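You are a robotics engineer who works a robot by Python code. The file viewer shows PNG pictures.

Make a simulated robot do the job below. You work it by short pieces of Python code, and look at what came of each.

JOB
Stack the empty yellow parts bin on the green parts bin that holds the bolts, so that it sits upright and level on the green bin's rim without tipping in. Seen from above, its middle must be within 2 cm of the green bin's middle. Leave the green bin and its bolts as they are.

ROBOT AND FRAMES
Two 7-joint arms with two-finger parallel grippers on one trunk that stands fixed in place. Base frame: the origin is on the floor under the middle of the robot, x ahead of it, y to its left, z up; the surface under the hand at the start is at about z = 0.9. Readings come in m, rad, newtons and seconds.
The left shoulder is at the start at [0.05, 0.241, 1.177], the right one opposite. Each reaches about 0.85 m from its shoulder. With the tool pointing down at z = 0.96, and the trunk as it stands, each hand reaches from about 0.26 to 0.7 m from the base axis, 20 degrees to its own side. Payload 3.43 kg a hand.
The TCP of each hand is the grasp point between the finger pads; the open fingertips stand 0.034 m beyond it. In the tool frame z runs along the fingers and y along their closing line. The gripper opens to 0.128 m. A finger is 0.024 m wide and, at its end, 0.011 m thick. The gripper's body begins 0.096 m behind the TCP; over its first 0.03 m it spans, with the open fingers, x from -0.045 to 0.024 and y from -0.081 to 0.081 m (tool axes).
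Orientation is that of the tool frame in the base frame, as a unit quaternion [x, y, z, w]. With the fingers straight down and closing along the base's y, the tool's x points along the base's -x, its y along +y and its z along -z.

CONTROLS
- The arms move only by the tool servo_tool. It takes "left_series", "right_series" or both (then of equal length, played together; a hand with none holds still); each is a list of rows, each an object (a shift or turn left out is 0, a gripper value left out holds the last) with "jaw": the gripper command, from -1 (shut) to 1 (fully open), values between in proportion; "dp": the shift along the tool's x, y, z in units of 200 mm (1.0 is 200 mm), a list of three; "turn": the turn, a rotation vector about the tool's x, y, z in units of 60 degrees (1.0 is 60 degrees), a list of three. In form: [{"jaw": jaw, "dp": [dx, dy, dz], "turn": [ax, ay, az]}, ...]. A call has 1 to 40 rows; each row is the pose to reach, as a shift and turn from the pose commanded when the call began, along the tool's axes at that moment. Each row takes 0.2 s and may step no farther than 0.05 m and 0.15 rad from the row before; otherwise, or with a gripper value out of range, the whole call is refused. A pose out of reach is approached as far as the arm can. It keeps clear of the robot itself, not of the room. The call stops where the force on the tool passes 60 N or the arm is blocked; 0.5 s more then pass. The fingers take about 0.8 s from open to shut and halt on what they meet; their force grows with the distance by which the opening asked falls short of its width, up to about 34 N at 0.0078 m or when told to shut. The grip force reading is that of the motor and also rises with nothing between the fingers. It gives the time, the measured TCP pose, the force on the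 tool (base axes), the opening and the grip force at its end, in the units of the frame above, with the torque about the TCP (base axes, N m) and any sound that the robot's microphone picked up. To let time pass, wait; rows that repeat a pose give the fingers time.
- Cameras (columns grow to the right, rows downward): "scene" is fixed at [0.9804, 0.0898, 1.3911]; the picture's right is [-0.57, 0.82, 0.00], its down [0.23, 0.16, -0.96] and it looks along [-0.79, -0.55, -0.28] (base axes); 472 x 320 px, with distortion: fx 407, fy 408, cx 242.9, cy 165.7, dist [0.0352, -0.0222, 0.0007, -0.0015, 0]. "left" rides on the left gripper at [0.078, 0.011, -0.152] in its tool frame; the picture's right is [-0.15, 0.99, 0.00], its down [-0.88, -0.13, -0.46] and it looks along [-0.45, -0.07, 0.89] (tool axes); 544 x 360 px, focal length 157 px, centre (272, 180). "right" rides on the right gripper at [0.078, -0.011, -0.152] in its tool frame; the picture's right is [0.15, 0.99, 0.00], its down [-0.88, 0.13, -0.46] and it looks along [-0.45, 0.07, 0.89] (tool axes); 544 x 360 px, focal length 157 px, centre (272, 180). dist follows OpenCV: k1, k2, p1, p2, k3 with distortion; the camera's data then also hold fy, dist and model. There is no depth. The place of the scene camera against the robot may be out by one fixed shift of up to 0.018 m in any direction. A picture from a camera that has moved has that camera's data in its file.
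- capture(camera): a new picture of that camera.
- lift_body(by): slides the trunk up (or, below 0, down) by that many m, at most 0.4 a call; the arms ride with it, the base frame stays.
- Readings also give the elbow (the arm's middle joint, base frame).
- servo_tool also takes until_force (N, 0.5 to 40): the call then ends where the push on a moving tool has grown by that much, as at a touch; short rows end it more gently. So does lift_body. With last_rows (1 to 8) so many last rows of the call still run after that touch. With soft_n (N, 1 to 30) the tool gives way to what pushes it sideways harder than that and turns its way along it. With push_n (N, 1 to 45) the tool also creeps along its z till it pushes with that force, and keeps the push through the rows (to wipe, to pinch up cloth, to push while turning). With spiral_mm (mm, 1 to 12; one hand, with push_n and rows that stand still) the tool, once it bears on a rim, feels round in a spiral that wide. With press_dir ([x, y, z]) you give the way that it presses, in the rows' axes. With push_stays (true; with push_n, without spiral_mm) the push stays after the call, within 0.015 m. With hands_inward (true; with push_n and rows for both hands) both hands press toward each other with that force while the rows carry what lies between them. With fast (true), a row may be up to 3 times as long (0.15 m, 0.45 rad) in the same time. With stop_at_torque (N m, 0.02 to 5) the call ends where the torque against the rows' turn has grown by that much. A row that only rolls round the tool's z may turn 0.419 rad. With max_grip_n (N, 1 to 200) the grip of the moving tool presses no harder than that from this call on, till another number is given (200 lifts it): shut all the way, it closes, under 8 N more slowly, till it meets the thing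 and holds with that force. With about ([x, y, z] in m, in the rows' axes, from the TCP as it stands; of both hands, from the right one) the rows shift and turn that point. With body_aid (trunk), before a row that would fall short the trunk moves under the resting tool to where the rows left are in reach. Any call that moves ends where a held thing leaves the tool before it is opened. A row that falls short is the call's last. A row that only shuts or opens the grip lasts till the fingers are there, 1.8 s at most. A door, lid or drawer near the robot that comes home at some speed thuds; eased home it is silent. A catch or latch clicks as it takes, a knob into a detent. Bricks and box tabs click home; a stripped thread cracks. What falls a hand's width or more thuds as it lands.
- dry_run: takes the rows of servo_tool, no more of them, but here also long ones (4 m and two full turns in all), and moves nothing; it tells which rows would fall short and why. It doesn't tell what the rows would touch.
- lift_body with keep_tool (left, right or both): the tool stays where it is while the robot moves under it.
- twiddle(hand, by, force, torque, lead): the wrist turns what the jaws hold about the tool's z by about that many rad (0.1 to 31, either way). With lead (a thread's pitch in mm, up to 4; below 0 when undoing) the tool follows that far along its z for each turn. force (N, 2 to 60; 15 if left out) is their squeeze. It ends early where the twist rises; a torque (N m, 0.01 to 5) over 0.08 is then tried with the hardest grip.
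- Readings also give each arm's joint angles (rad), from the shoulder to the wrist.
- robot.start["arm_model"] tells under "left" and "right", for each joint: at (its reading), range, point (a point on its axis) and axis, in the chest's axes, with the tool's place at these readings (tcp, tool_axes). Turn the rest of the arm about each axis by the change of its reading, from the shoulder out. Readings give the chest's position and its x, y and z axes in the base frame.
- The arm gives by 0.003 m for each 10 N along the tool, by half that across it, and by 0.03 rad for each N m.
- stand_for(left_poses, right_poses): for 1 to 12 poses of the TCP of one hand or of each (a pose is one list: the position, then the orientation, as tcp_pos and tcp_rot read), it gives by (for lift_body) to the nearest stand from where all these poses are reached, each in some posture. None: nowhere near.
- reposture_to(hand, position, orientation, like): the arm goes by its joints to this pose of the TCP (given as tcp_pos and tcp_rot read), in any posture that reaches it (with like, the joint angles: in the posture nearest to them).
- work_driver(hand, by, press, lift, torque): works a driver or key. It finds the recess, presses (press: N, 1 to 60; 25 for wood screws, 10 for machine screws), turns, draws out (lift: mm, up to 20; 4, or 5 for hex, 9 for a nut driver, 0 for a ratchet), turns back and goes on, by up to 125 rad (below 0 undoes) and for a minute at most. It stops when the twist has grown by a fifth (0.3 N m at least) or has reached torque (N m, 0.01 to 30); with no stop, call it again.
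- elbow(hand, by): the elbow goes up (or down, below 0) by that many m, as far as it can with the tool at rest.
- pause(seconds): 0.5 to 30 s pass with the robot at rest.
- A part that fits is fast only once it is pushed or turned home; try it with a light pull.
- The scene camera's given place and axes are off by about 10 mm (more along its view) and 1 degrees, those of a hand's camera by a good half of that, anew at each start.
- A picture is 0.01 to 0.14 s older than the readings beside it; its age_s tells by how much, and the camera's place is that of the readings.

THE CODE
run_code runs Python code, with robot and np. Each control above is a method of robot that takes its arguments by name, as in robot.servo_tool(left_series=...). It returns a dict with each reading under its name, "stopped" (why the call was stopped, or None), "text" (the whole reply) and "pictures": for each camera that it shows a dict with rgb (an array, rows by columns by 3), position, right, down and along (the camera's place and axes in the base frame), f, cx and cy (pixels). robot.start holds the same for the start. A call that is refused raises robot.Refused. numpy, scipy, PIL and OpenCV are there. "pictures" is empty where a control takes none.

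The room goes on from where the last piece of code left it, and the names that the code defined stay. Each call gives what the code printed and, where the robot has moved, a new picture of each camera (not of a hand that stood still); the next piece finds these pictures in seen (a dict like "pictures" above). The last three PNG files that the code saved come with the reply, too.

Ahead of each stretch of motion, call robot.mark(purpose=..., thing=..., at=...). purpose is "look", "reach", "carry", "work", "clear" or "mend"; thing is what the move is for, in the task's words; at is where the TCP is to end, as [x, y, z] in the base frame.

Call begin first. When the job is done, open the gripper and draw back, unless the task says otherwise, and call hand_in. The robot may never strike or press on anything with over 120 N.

Request:
begin()

```text
The code runs in /workdir/runs/start0.
time_s: 0.0
left_tcp_pos: [0.305, -0.0103, 1.2628]
left_tcp_rot: [0.0, 1.0, -0.001, 0.0]
left_ft_force: [0.0, 0.5, -0.5]
left_moment: [0.04, -0.02, 0.02]
left_opening: 0.1281
left_finger_force: 0.1
left_joint angles: [2.363, 0.161, -1.428, 1.459, -0.789, 1.862, -1.66]
left_elbow: [0.2642, 0.2703, 1.3988]
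right_tcp_pos: [0.2413, -0.2847, 1.2261]
right_tcp_rot: [0.0, 1.0, 0.0, 0.0]
right_ft_force: [0.6, -0.2, 0.5]
right_moment: [0.0, 0.0, 0.0]
right_opening: 0.1279
right_finger_force: 0.1
right_joint angles: [0.204, 2.25, 0.578, 2.07, -0.571, 1.792, -2.379]
right_elbow: [0.0218, -0.4729, 1.3778]
trunk travel left (down, up): [-0.348, 0.053]
chest position: [0.0005, -0.0008, 1.1771]
chest axes: [[1.0, -0.0002, 0.0], [0.0002, 1.0, 0.0], [0.0, 0.0, 1.0]]
at 0 s; pictures: scene, right, left
```

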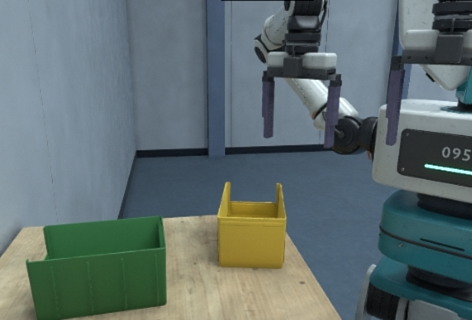

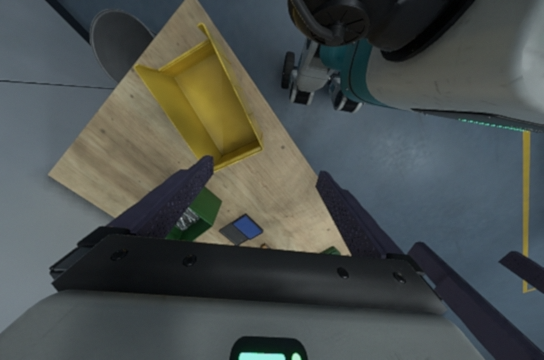

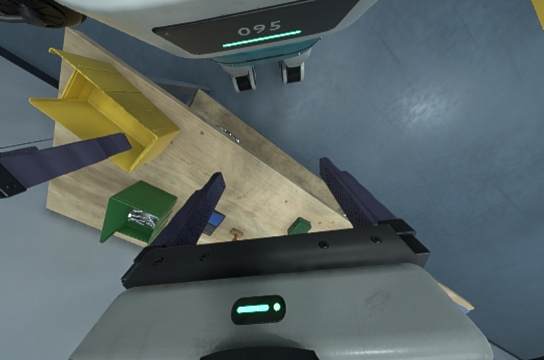

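```python
from PIL import Image
import cv2
S=robot.start
print(S.keys())
for k,p in S['pictures'].items():
    print(k,{a:(b if a!='rgb' else b.shape) for a,b in p.items()})
    im=Image.fromarray(p['rgb']); im=im.resize((im.width*3,im.height*3),Image.LANCZOS); im.save(f'{k}0.png')
print(S['arm_model'])
```

```text
dict_keys(['stopped', 'text', 'time_s', 'left_tcp_pos', 'left_tcp_rot', 'left_ft_force', 'left_moment', 'left_opening', 'left_finger_force', 'left_joint angles', 'left_elbow', 'right_tcp_pos', 'right_tcp_rot', 'right_ft_force', 'right_moment', 'right_opening', 'right_finger_force', 'right_joint angles', 'right_elbow', 'trunk travel left (down, up)', 'chest position', 'chest axes', 'pictures', 'arm_model'])
scene {'position': array([0.9804, 0.0898, 1.3911]), 'right': array([-0.5682,  0.8229,  0.    ]), 'down': array([ 0.2313,  0.1597, -0.9597]), 'along': array([-0.7897, -0.5453, -0.2811]), 'f': 407.0, 'cx': 242.9, 'cy': 165.7, 'fy': 408.0, 'dist': array([ 0.0352, -0.0222,  0.0007, -0.0015,  0.    ]), 'model': 'radial', 'age_s': 0.128, 'rgb': (320, 472, 3)}
right {'position': array([ 0.1638, -0.2947,  1.3779]), 'right': array([-1.462e-01,  9.892e-01,  7.000e-04]), 'down': array([0.8808, 0.1298, 0.4555]), 'along': array([ 0.4505,  0.0672, -0.8903]), 'f': 156.6, 'cx': 272.0, 'cy': 180.0, 'age_s': 0.123, 'rgb': (360, 544, 3)}
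left {'position': array([0.2273, 0.0022, 1.4154]), 'right': array([ 1.460e-01,  9.893e-01, -7.000e-04]), 'down': array([ 0.8805, -0.1296,  0.4561]), 'along': array([ 0.4512, -0.0672, -0.8899]), 'f': 156.6, 'cx': 272.0, 'cy': 180.0, 'age_s': 0.103, 'rgb': (360, 544, 3)}
{'left': {'at': [2.363, 0.16005, -1.42838, 1.4591, -0.78906, 1.86227, -1.66051], 'range': [[-1.15192, 2.96706], [-0.40143, 2.56563], [-2.56563, 2.56563], [0.03491, 2.51327], [-2.86234, 2.86234], [-2.00713, 2.00713], [-3.00197, 3.00197]], 'point': [[0.05, 0.1768, 0.0], [0.05, 0.2412, 0.0], [0.1145, 0.256, 0.0654], [0.2651, 0.271, 0.2221], [0.2872, 0.1848, 0.2633], [0.305, -0.0097, 0.3223], [0.305, -0.0098, 0.2673]], 'axis': [[0.0, -1.0, 0.0], [-0.7119, 0.0, 0.7023], [-0.6933, -0.1593, -0.7028], [0.7205, -0.1402, -0.6791], [-0.0869, 0.9534, -0.289], [0.9959, 0.091, 0.0005], [-0.0006, 0.0016, 1.0]], 'slides': [False, False, False, False, False, False, False], 'tcp': [0.3051, -0.01, 0.0863], 'tool_axes': [[-1.0, -0.0013, -0.0006], [-0.0013, 1.0, -0.0016], [0.0006, -0.0016, -1.0]]}, 'right': {'at': [0.20455, 2.25008, 0.57753, 2.06979, -0.57125, 1.7928, -2.37906], 'range': [[-1.15192, 2.96706], [-0.40143, 2.56563], [-2.56563, 2.56563], [0.03491, 2.51327], [-2.86234, 2.86234], [-2.00713, 2.00713], [-3.00197, 3.00197]], 'point': [[0.05, -0.1767, 0.0], [0.05, -0.2411, 0.0], [0.0381, -0.3135, 0.0572], [0.0251, -0.4755, 0.2024], [0.0976, -0.4212, 0.24], [0.2416, -0.2838, 0.2849], [0.2416, -0.2838, 0.2299]], 'axis': [[0.0, -1.0, 0.0], [-0.9792, 0.0, -0.2031], [-0.1276, -0.778, 0.6152], [-0.667, 0.5264, 0.5273], [0.7056, 0.6734, 0.2203], [-0.6904, 0.7234, -0.0001], [0.0002, 0.0, -1.0]], 'slides': [False, False, False, False, False, False, False], 'tcp': [0.2416, -0.2838, 0.0489], 'tool_axes': [[-1.0, 0.0005, -0.0002],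 [0.0005, 1.0, 0.0], [0.0002, 0.0, -1.0]]}}
at 0 s; pictures: scene0.png, right0.png, left0.png
```

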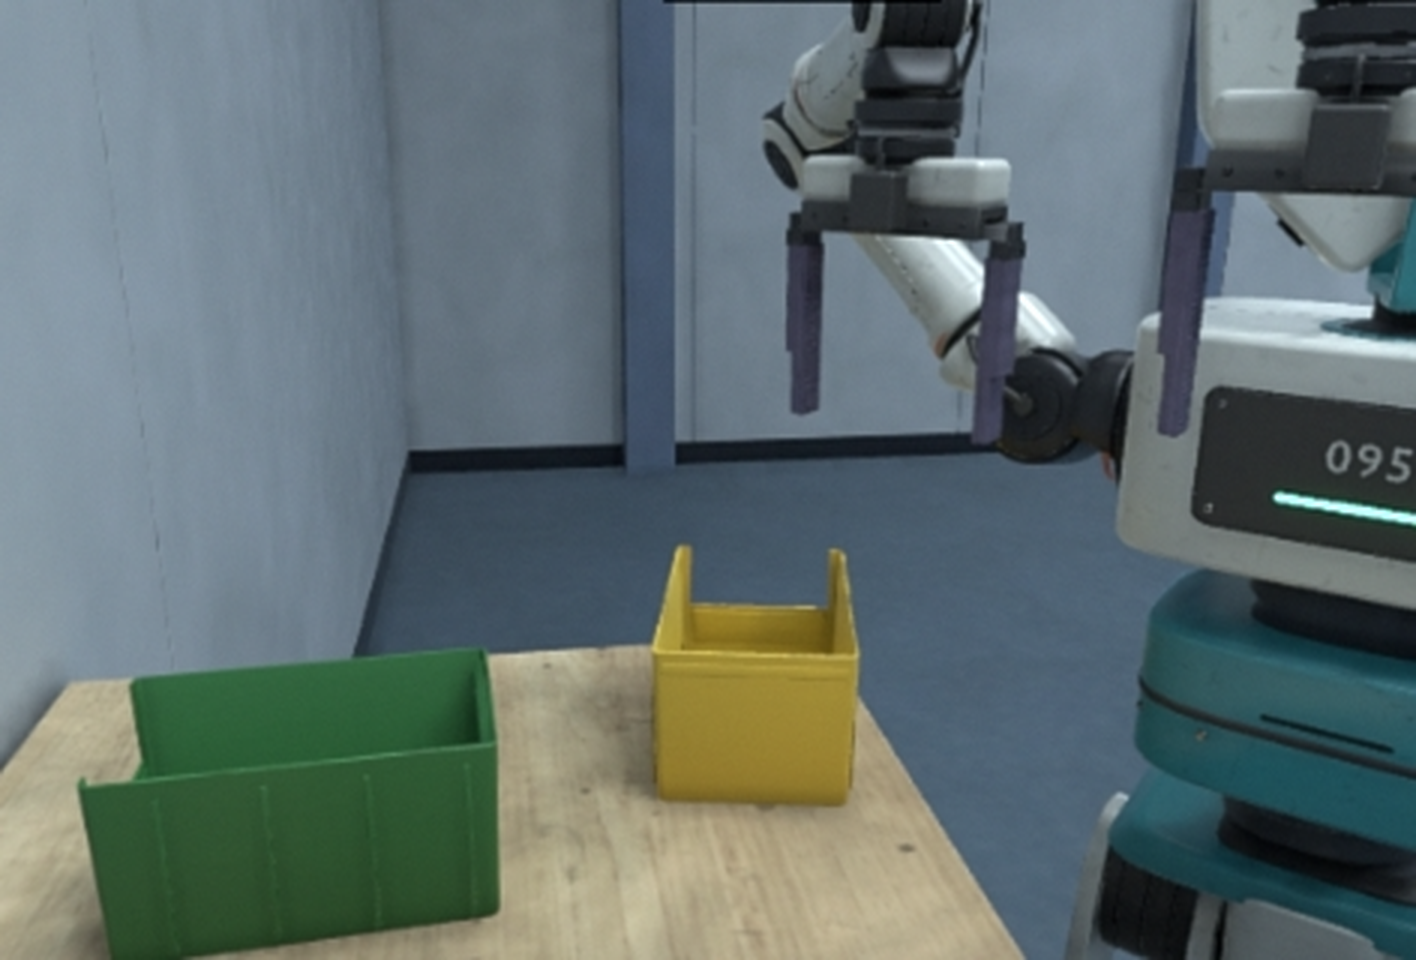

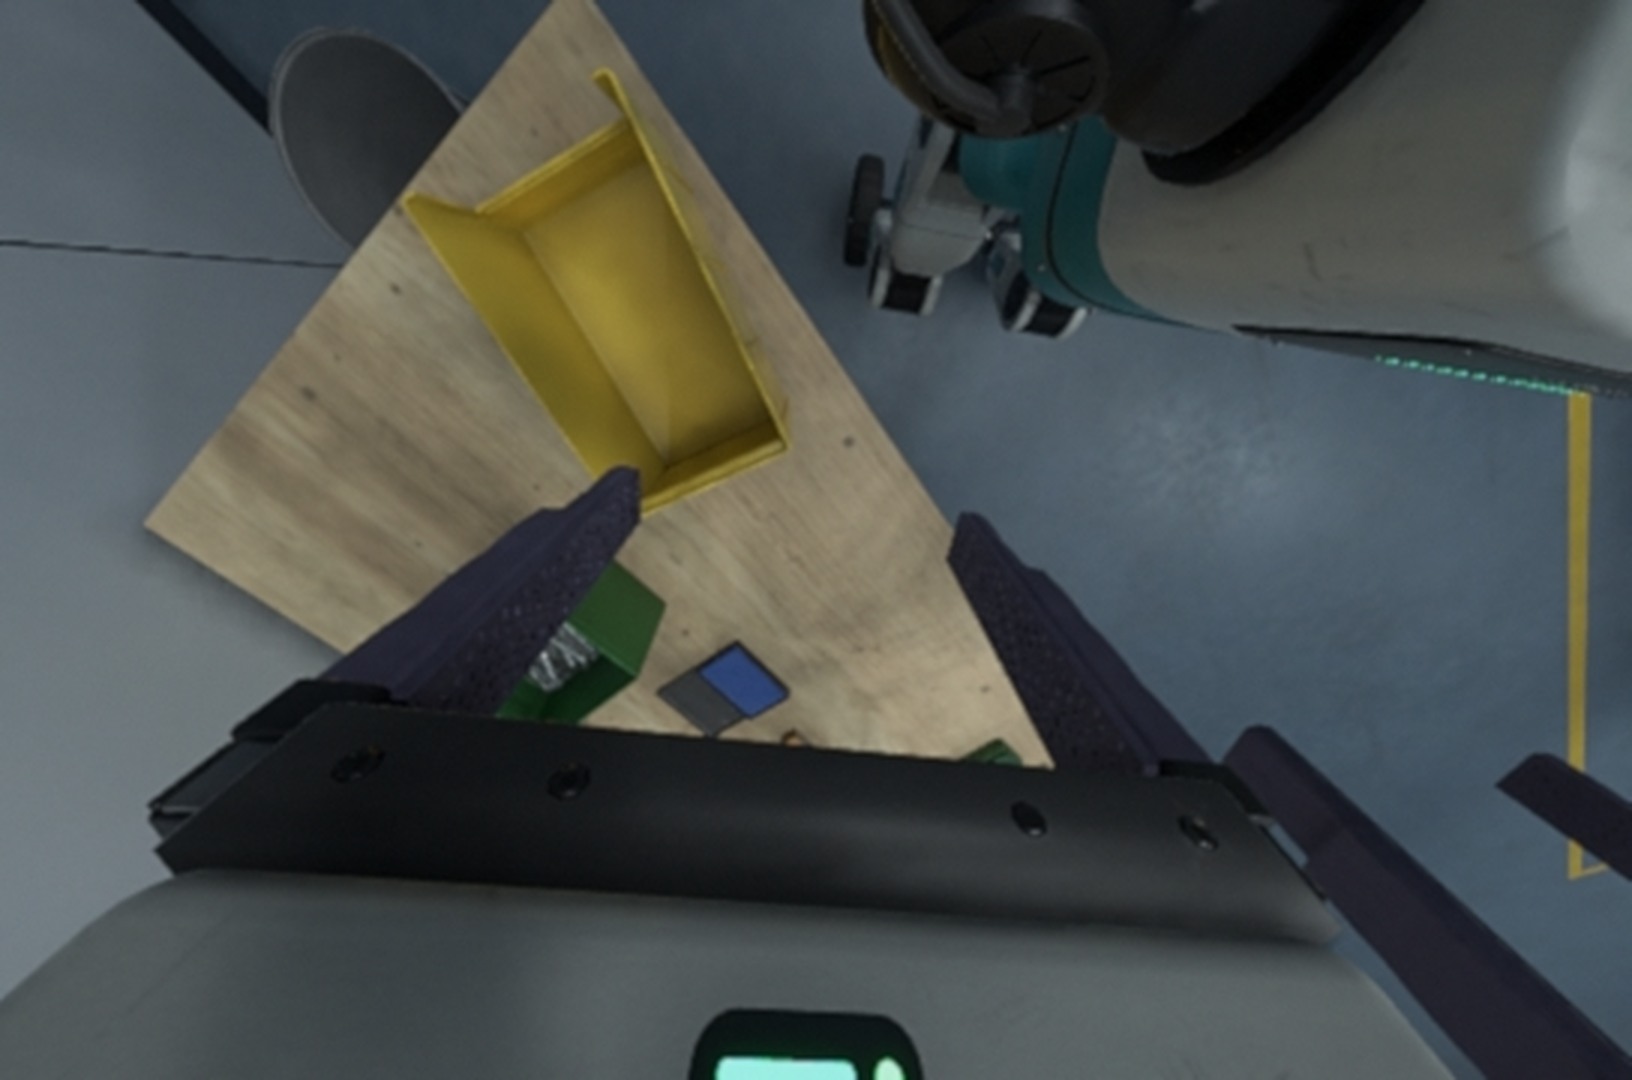

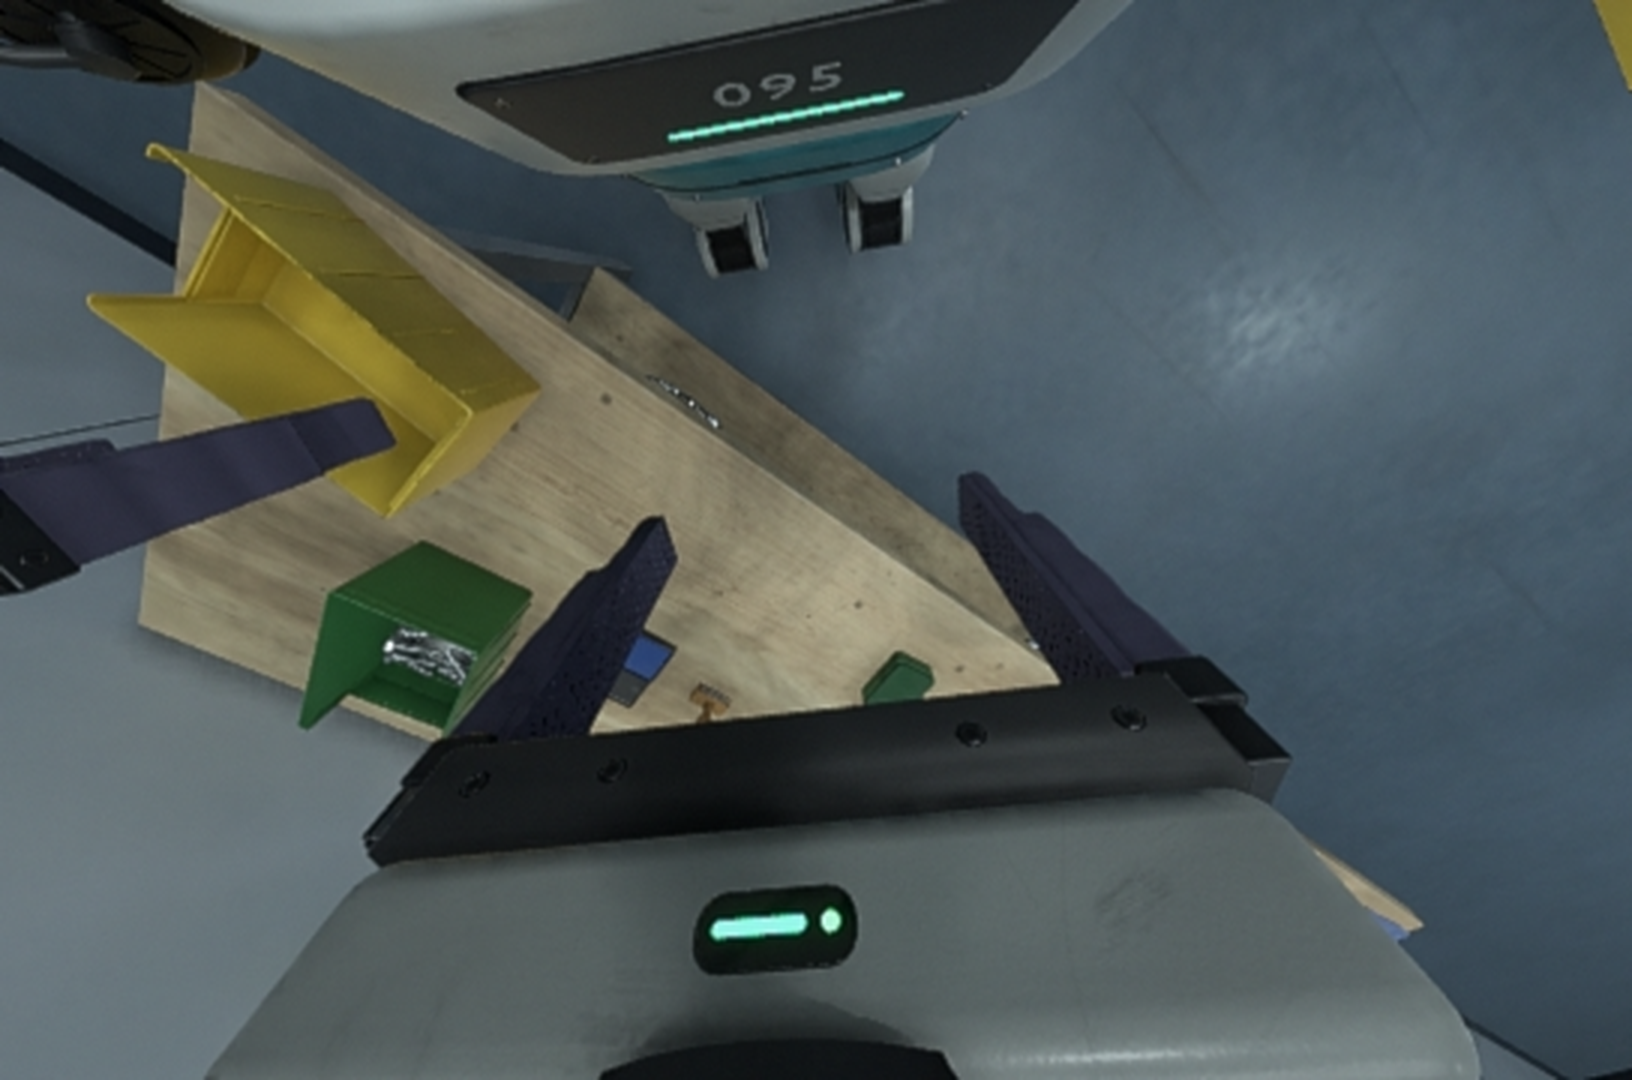

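```python
from PIL import ImageDraw
from scipy.spatial.transform import Rotation as R
from scipy.optimize import least_squares
P0=S['pictures']
def proj(c,X):
    X=np.atleast_2d(X)-c['position']
    x=X@c['right']/(X@c['along']); y=X@c['down']/(X@c['along'])
    if 'dist' in c:
        k1,k2,p1,p2,k3=c['dist']; r2=x*x+y*y; s=1+k1*r2+k2*r2**2+k3*r2**3
        x,y=x*s+2*p1*x*y+p2*(r2+2*x*x), y*s+p1*(r2+2*y*y)+2*p2*x*y
    return np.stack([c['f']*x+c['cx'],c.get('fy',c['f'])*y+c['cy']],-1)
def ray(c,uv):
    x=(uv[0]-c['cx'])/c['f']; y=(uv[1]-c['cy'])/c.get('fy',c['f'])
    if 'dist' in c:
        K=np.array([[c['f'],0,c['cx']],[0,c['fy'],c['cy']],[0,0,1]])
        x,y=cv2.undistortPoints(np.array([[uv]],float),K,np.array(c['dist']))[0,0]
    d=x*c['right']+y*c['down']+c['along']; return d/np.linalg.norm(d)
def onz(c,uv,z):
    d=ray(c,uv); return c['position']+d*(z-c['position'][2])/d[2]
def tri(obs):
    A=np.zeros((3,3));b=np.zeros(3)
    for c,uv in obs:
        d=ray(c,uv);M=np.eye(3)-np.outer(d,d);A+=M;b+=M@c['position']
    X=np.linalg.solve(A,b); return X,[np.round(proj(c,X)[0]-uv,1) for c,uv in obs]
def crop(c,x0,y0,x1,y1,s,name,pts=None,lines=None,gain=1,grid=10):
    a=c['rgb'][y0:y1,x0:x1].astype(float)*gain
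    im=Image.fromarray(np.clip(a,0,255).astype(np.uint8)).resize(((x1-x0)*s,(y1-y0)*s),Image.BICUBIC)
    d=ImageDraw.Draw(im)
    T=lambda u,v:((u-x0+.5)*s,(v-y0+.5)*s)
    if grid:
        for u in range((x0//grid+1)*grid,x1,grid):
            d.text((T(u,0)[0]-8,0),str(u),fill=(255,255,255))
            for v in range((y0//grid+1)*grid,y1,grid):
                a,b=T(u,v); d.line([a-2,b,a+2,b],fill=(255,0,255)); d.line([a,b-2,a,b+2],fill=(255,0,255))
        for v in range((y0//grid+1)*grid,y1,grid): d.text((0,T(0,v)[1]-5),str(v),fill=(255,255,255))
    if lines is not None:
        for l in lines:
            d.line([T(*p) for p in l],fill=(255,0,0),width=1)
    if pts is not None:
        for p in pts:
            a,b=T(*p); d.ellipse([a-3,b-3,a+3,b+3],outline=(0,255,255))
    im.save(name)
crop(P0['scene'],15,200,185,320,8,'a.png',gain=1.3)
crop(P0['scene'],200,170,310,280,10,'b.png')
crop(P0['right'],120,10,280,185,7,'c.png',gain=1.3)
```

```text
at 0 s; pictures: a.png, b.png, c.png
```

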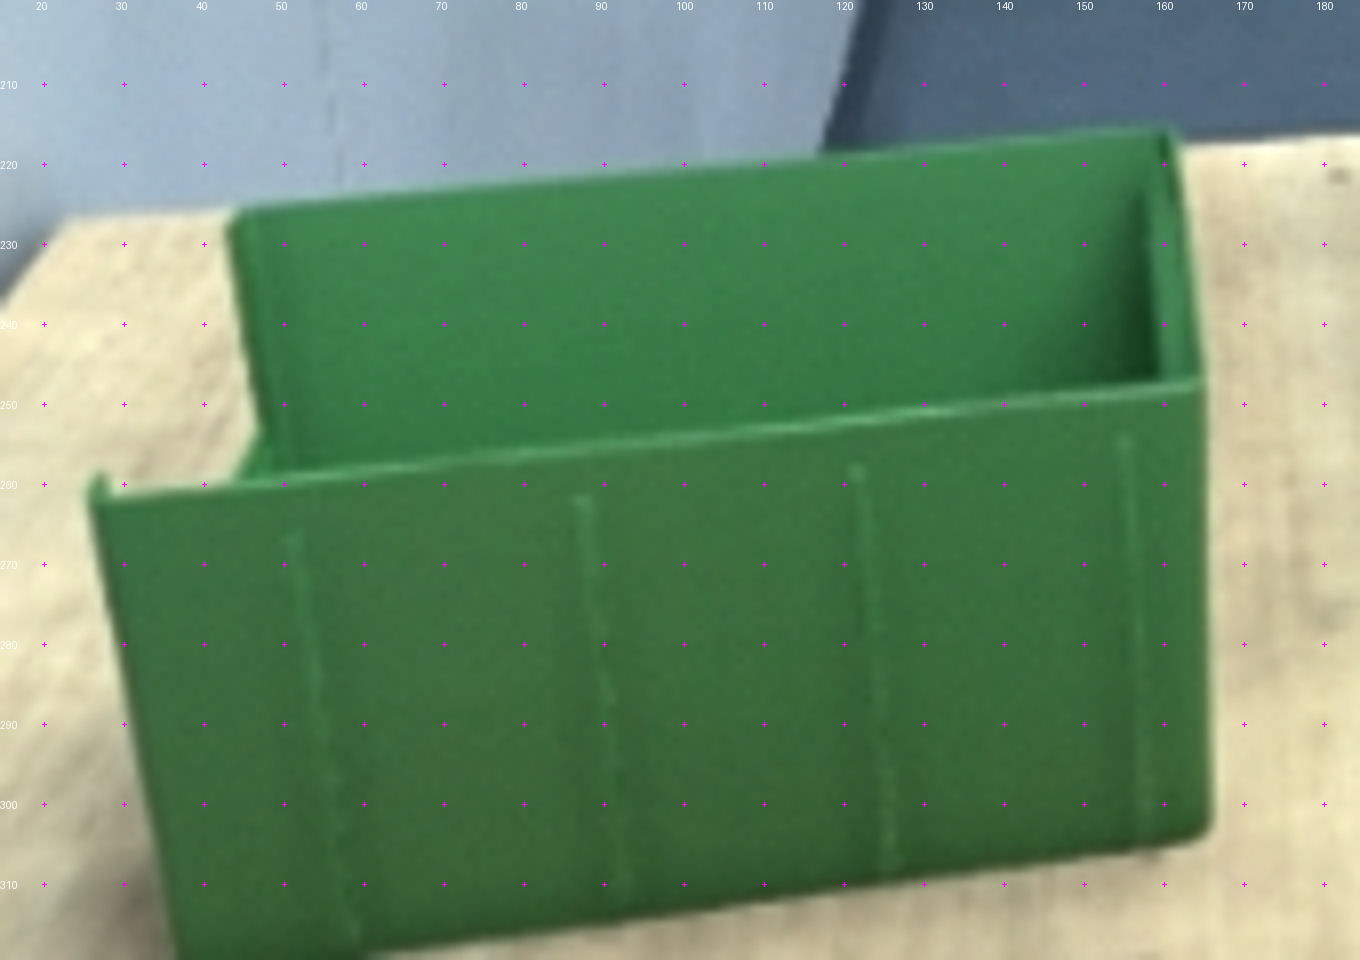

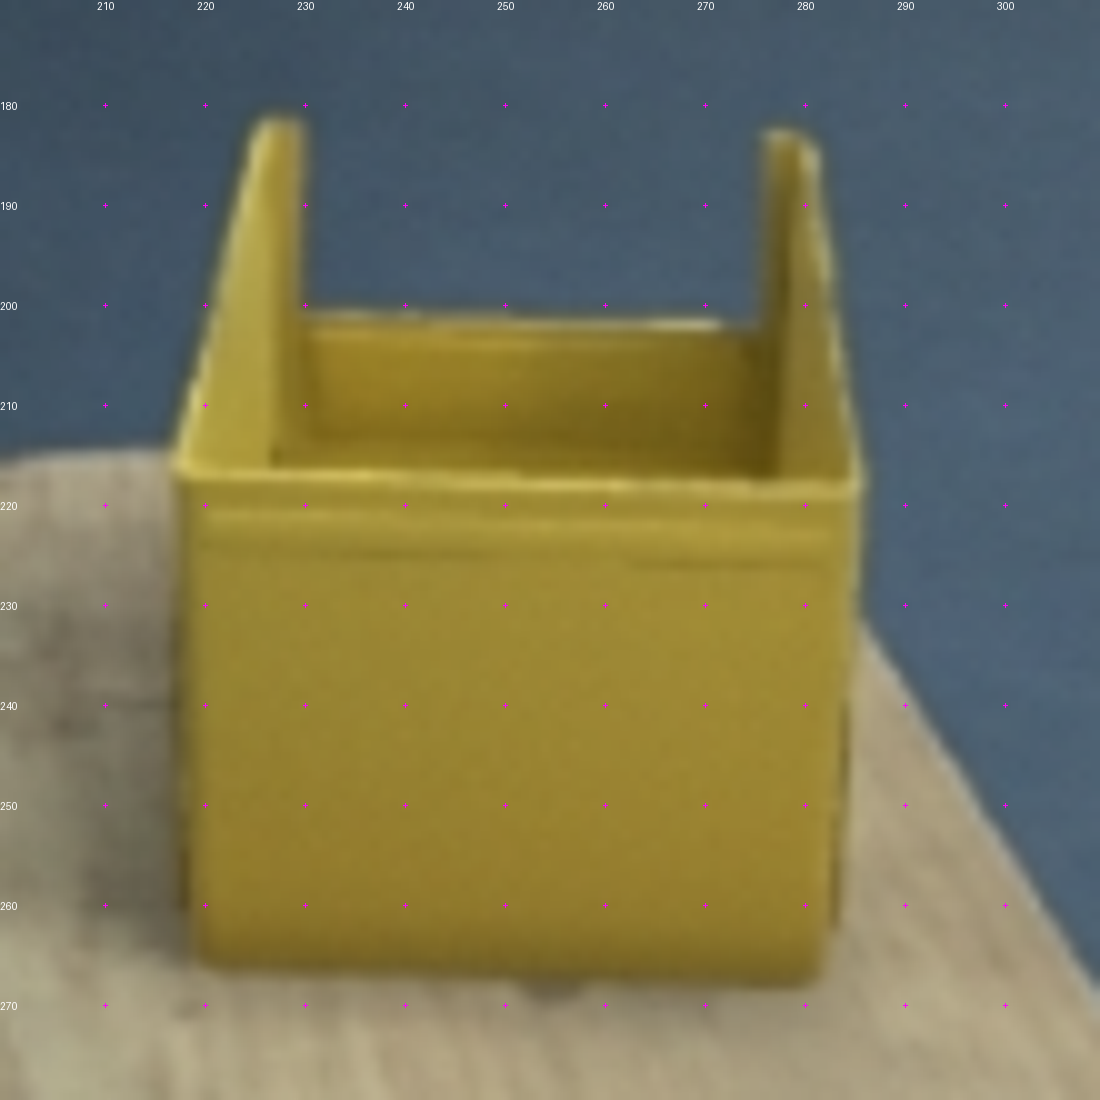

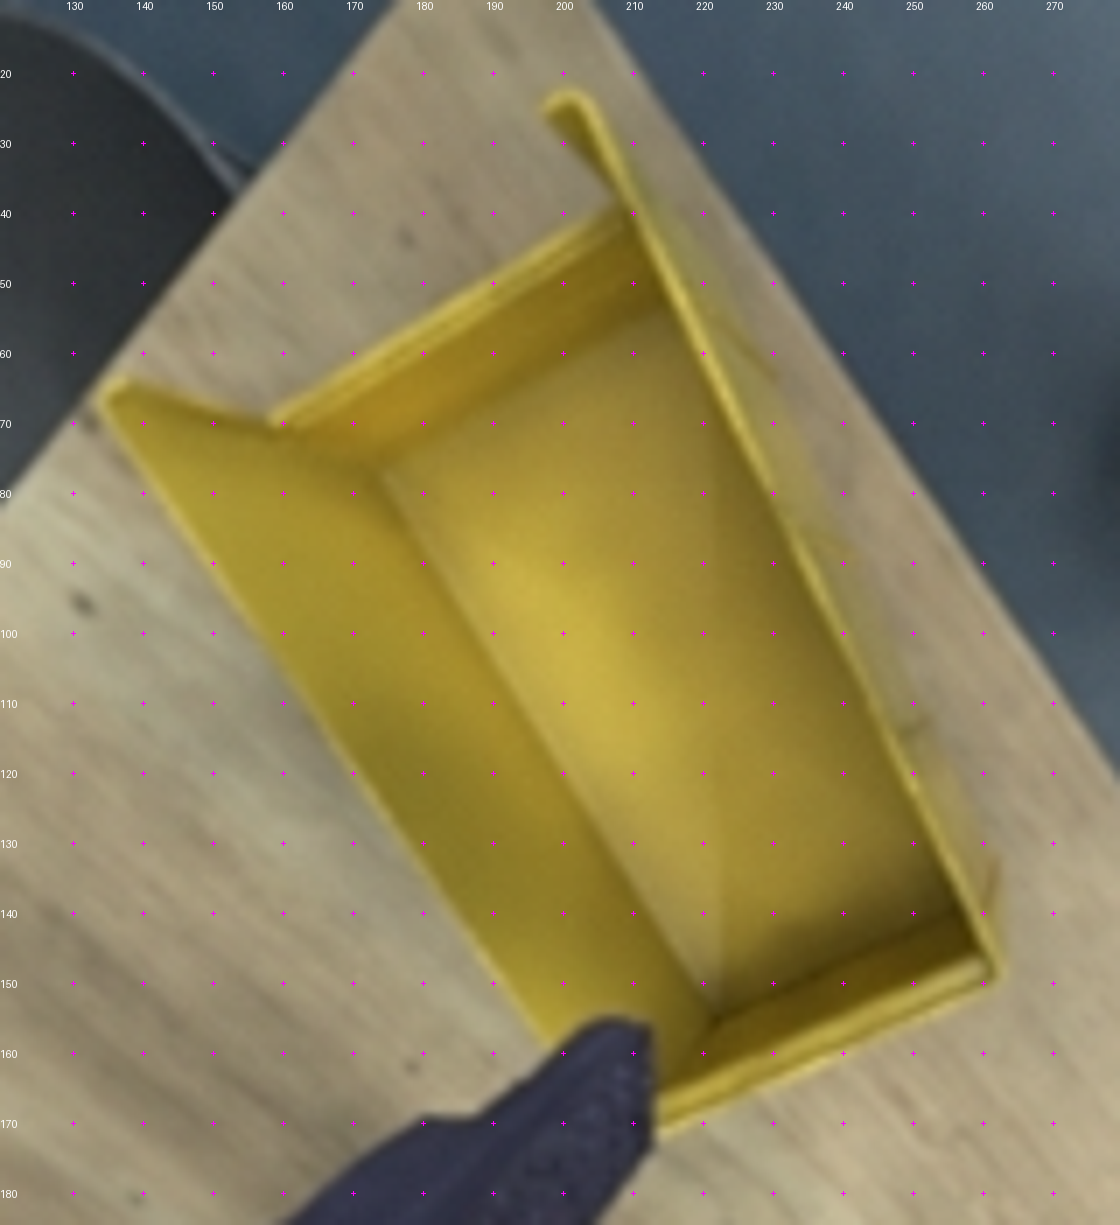

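```python
crop(P0['left'],20,35,195,185,7,'a.png',gain=1.3)
crop(P0['left'],90,170,195,255,12,'b.png',gain=1.8)
crop(P0['right'],150,175,280,255,10,'c.png',gain=1.6)
```

```text
at 0 s; pictures: a.png, b.png, c.png
```

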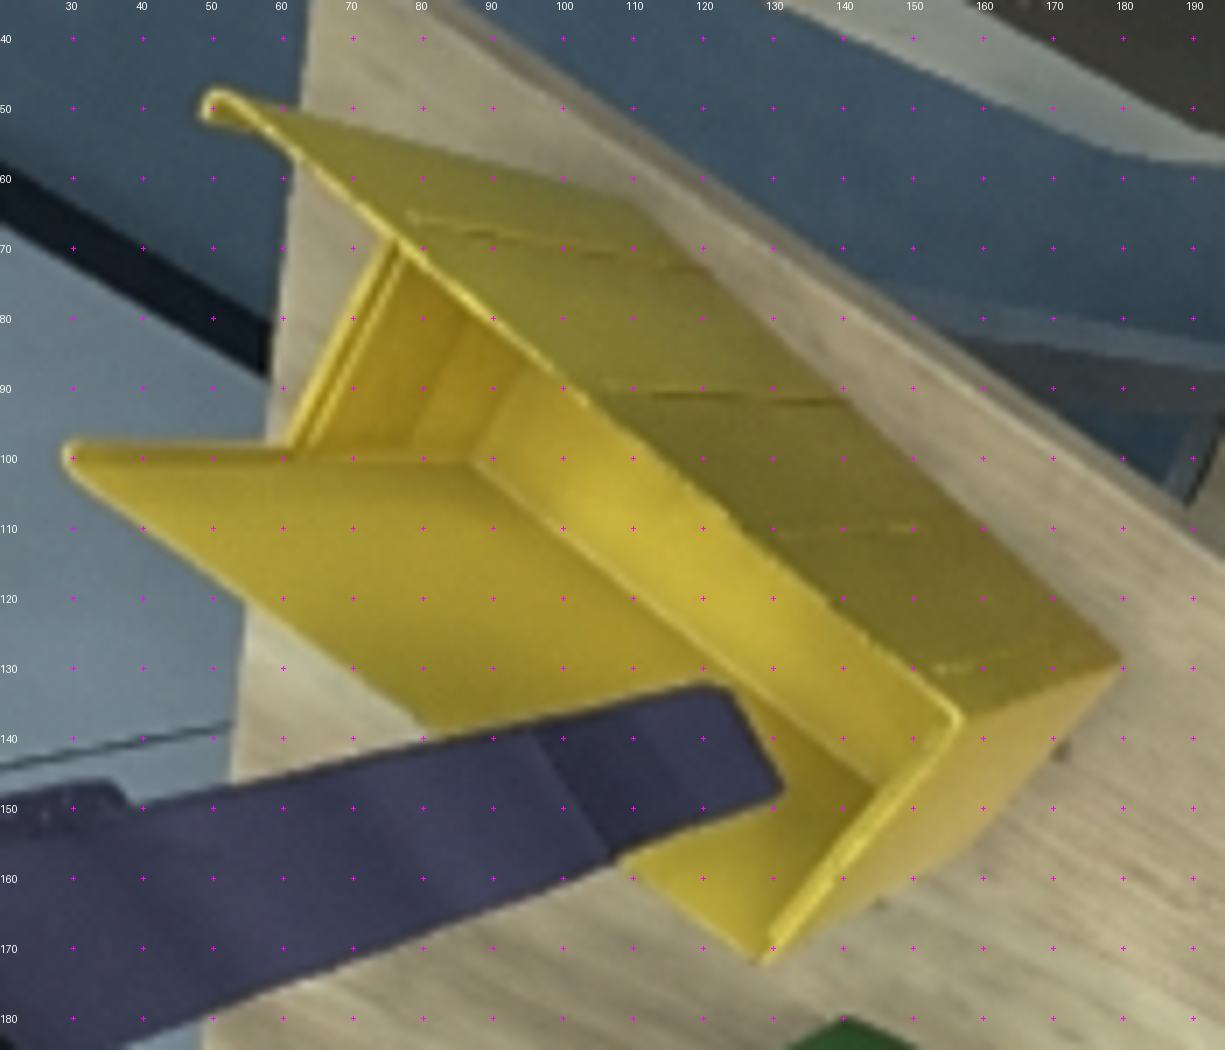

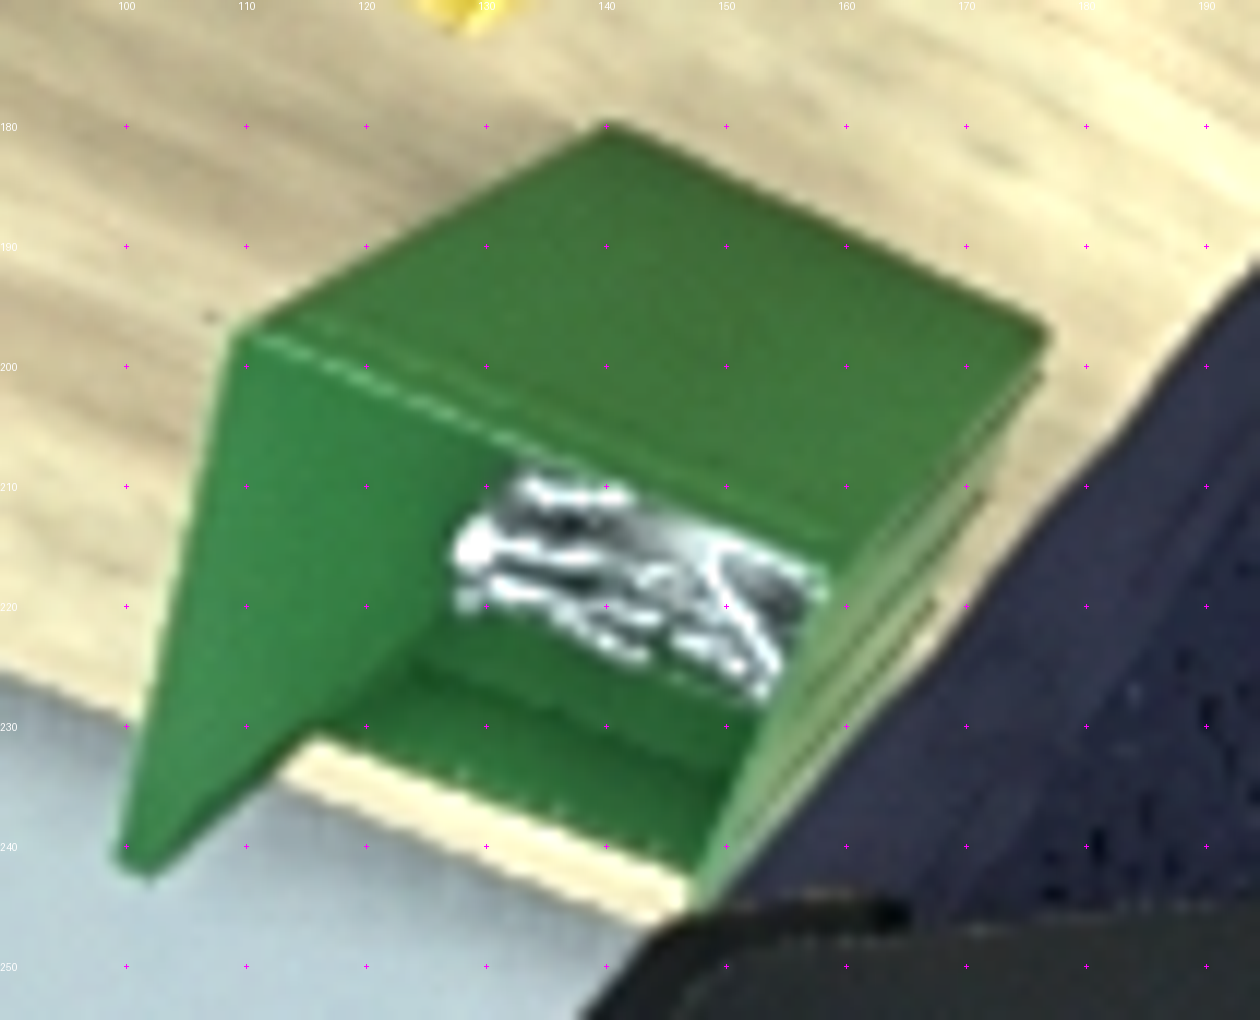

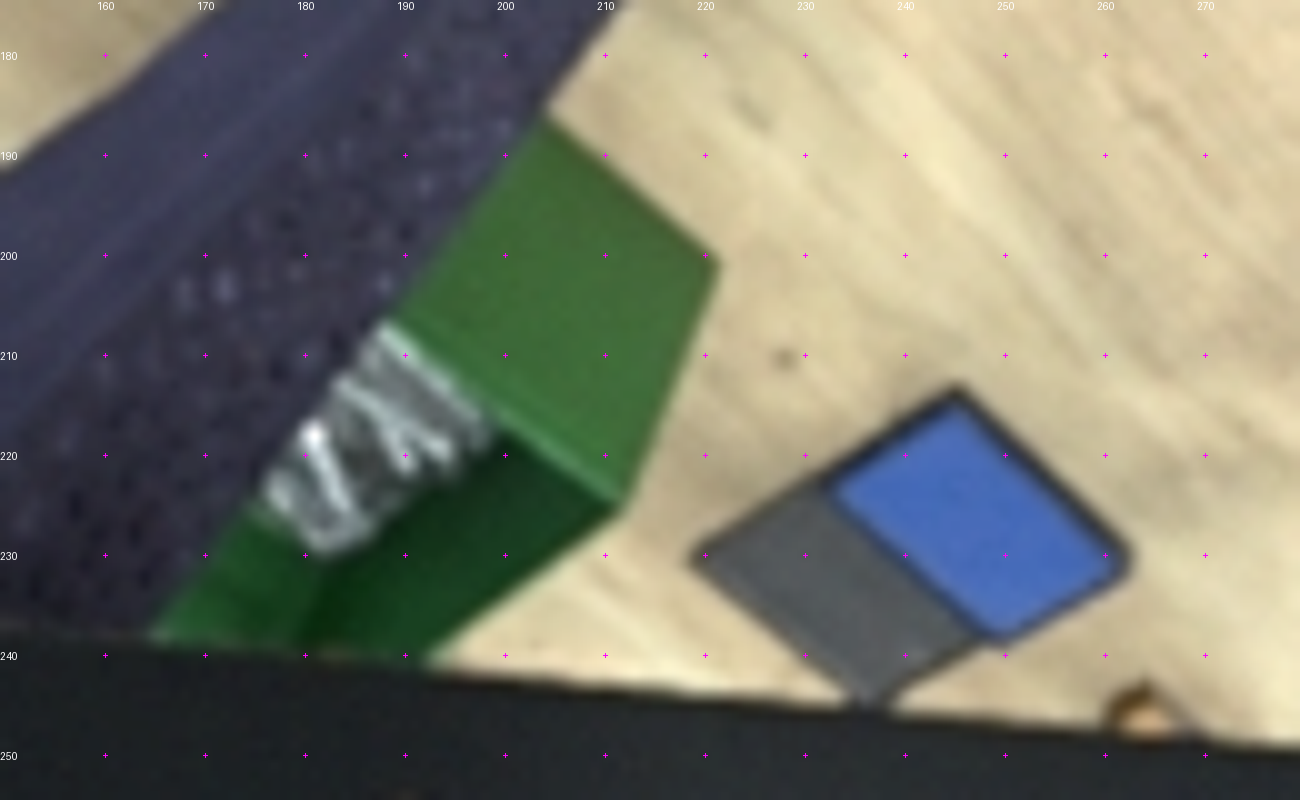

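```python
sc,rc,lc=P0['scene'],P0['right'],P0['left']
O={
'Ybr':[(sc,(285.5,218.5)),(rc,(262,149)),(lc,(157,137))],
'Ybl':[(sc,(217.3,216)),(lc,(128.5,172))],
'Yfr':[(sc,(281,183)),(rc,(202,22)),(lc,(50,47.5))],
'Yfl':[(sc,(225.5,181.5)),(rc,(133,66.5)),(lc,(28.5,100))],
'Ybr0':[(sc,(282,268.3)),(lc,(180,128.5))],
'Ybl0':[(sc,(219.3,266.3)),(lc,(158,155))],
'Gbf':[(sc,(161,215)),(lc,(109,196.5))],
'Gbn':[(sc,(165,247.5)),(lc,(159,218)),(rc,(212,225.5))],
'Gff':[(sc,(44,225.5)),(lc,(98.5,241.5))],
'Gbn0':[(sc,(166,304)),(lc,(177,197)),(rc,(221.5,200.5))],
'knot':[(sc,(301.8,282.3)),(lc,(201.7,132.5)),(rc,(282.5,146.8))],
'tcorner':[(sc,(22.5,227)),(lc,(46,207.5)),(rc,(48,174.3))],
}
for k,o in O.items():
    X,e=tri(o);print(k,X.round(4),e)
```

```text
Ybr [ 0.2644 -0.2952  1.0312] [array([-0.8,  2.3]), array([3.2, 0.3]), array([-4.4, -0. ])]
Ybl [ 0.3433 -0.4114  1.0354] [array([2.1, 2.8]), array([-3.3,  1.4])]
Yfr [ 0.0714 -0.416   1.035 ] [array([-0.8,  1.6]), array([4.6, 2.8]), array([-8.6, -3.1])]
Yfl [ 0.1476 -0.5414  1.0342] [array([0.3, 2.4]), array([4.7, 0.9]), array([-9.6, -0. ])]
Ybr0 [ 0.2645 -0.2946  0.9143] [array([1.5, 1.2]), array([-1.4,  0.5])]
Ybl0 [ 0.3369 -0.4112  0.9109] [array([2.8, 3. ]), array([-2.9,  1.2])]
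Gbf [ 0.4088 -0.5141  1.0348] [array([2.1, 3.3]), array([-3.5,  1.8])]
Gbn [ 0.5063 -0.4116  1.033 ] [array([-0.3,  2.4]), array([-3.8,  1.6]), array([ 2.7, -0.8])]
Gff [ 0.5787 -0.6719  1.0325] [array([2.3, 4.3]), array([-3.4,  2.4])]
Gbn0 [ 0.5048 -0.4191  0.9111] [array([-0.4,  2. ]), array([-2.8,  0.9]), array([ 2.1, -0.5])]
knot [ 0.2847 -0.2388  0.9079] [array([0.1, 2. ]), array([-2.5,  0. ]), array([1.8, 0.2])]
tcorner [ 0.4801 -0.9737  0.9134] [array([1.1, 3.1]), array([-6.1,  2.5]), array([ 3.6, -0.8])]
at 0 s; pictures: none, as the robot has not moved
```

```python
crop(P0['scene'],250,60,420,160,8,'a.png',gain=1.4)
crop(P0['right'],160,140,380,230,6,'b.png',gain=2)
crop(P0['left'],170,140,390,230,6,'c.png',gain=2)
```

```text
at 0 s; pictures: a.png, b.png, c.png
```

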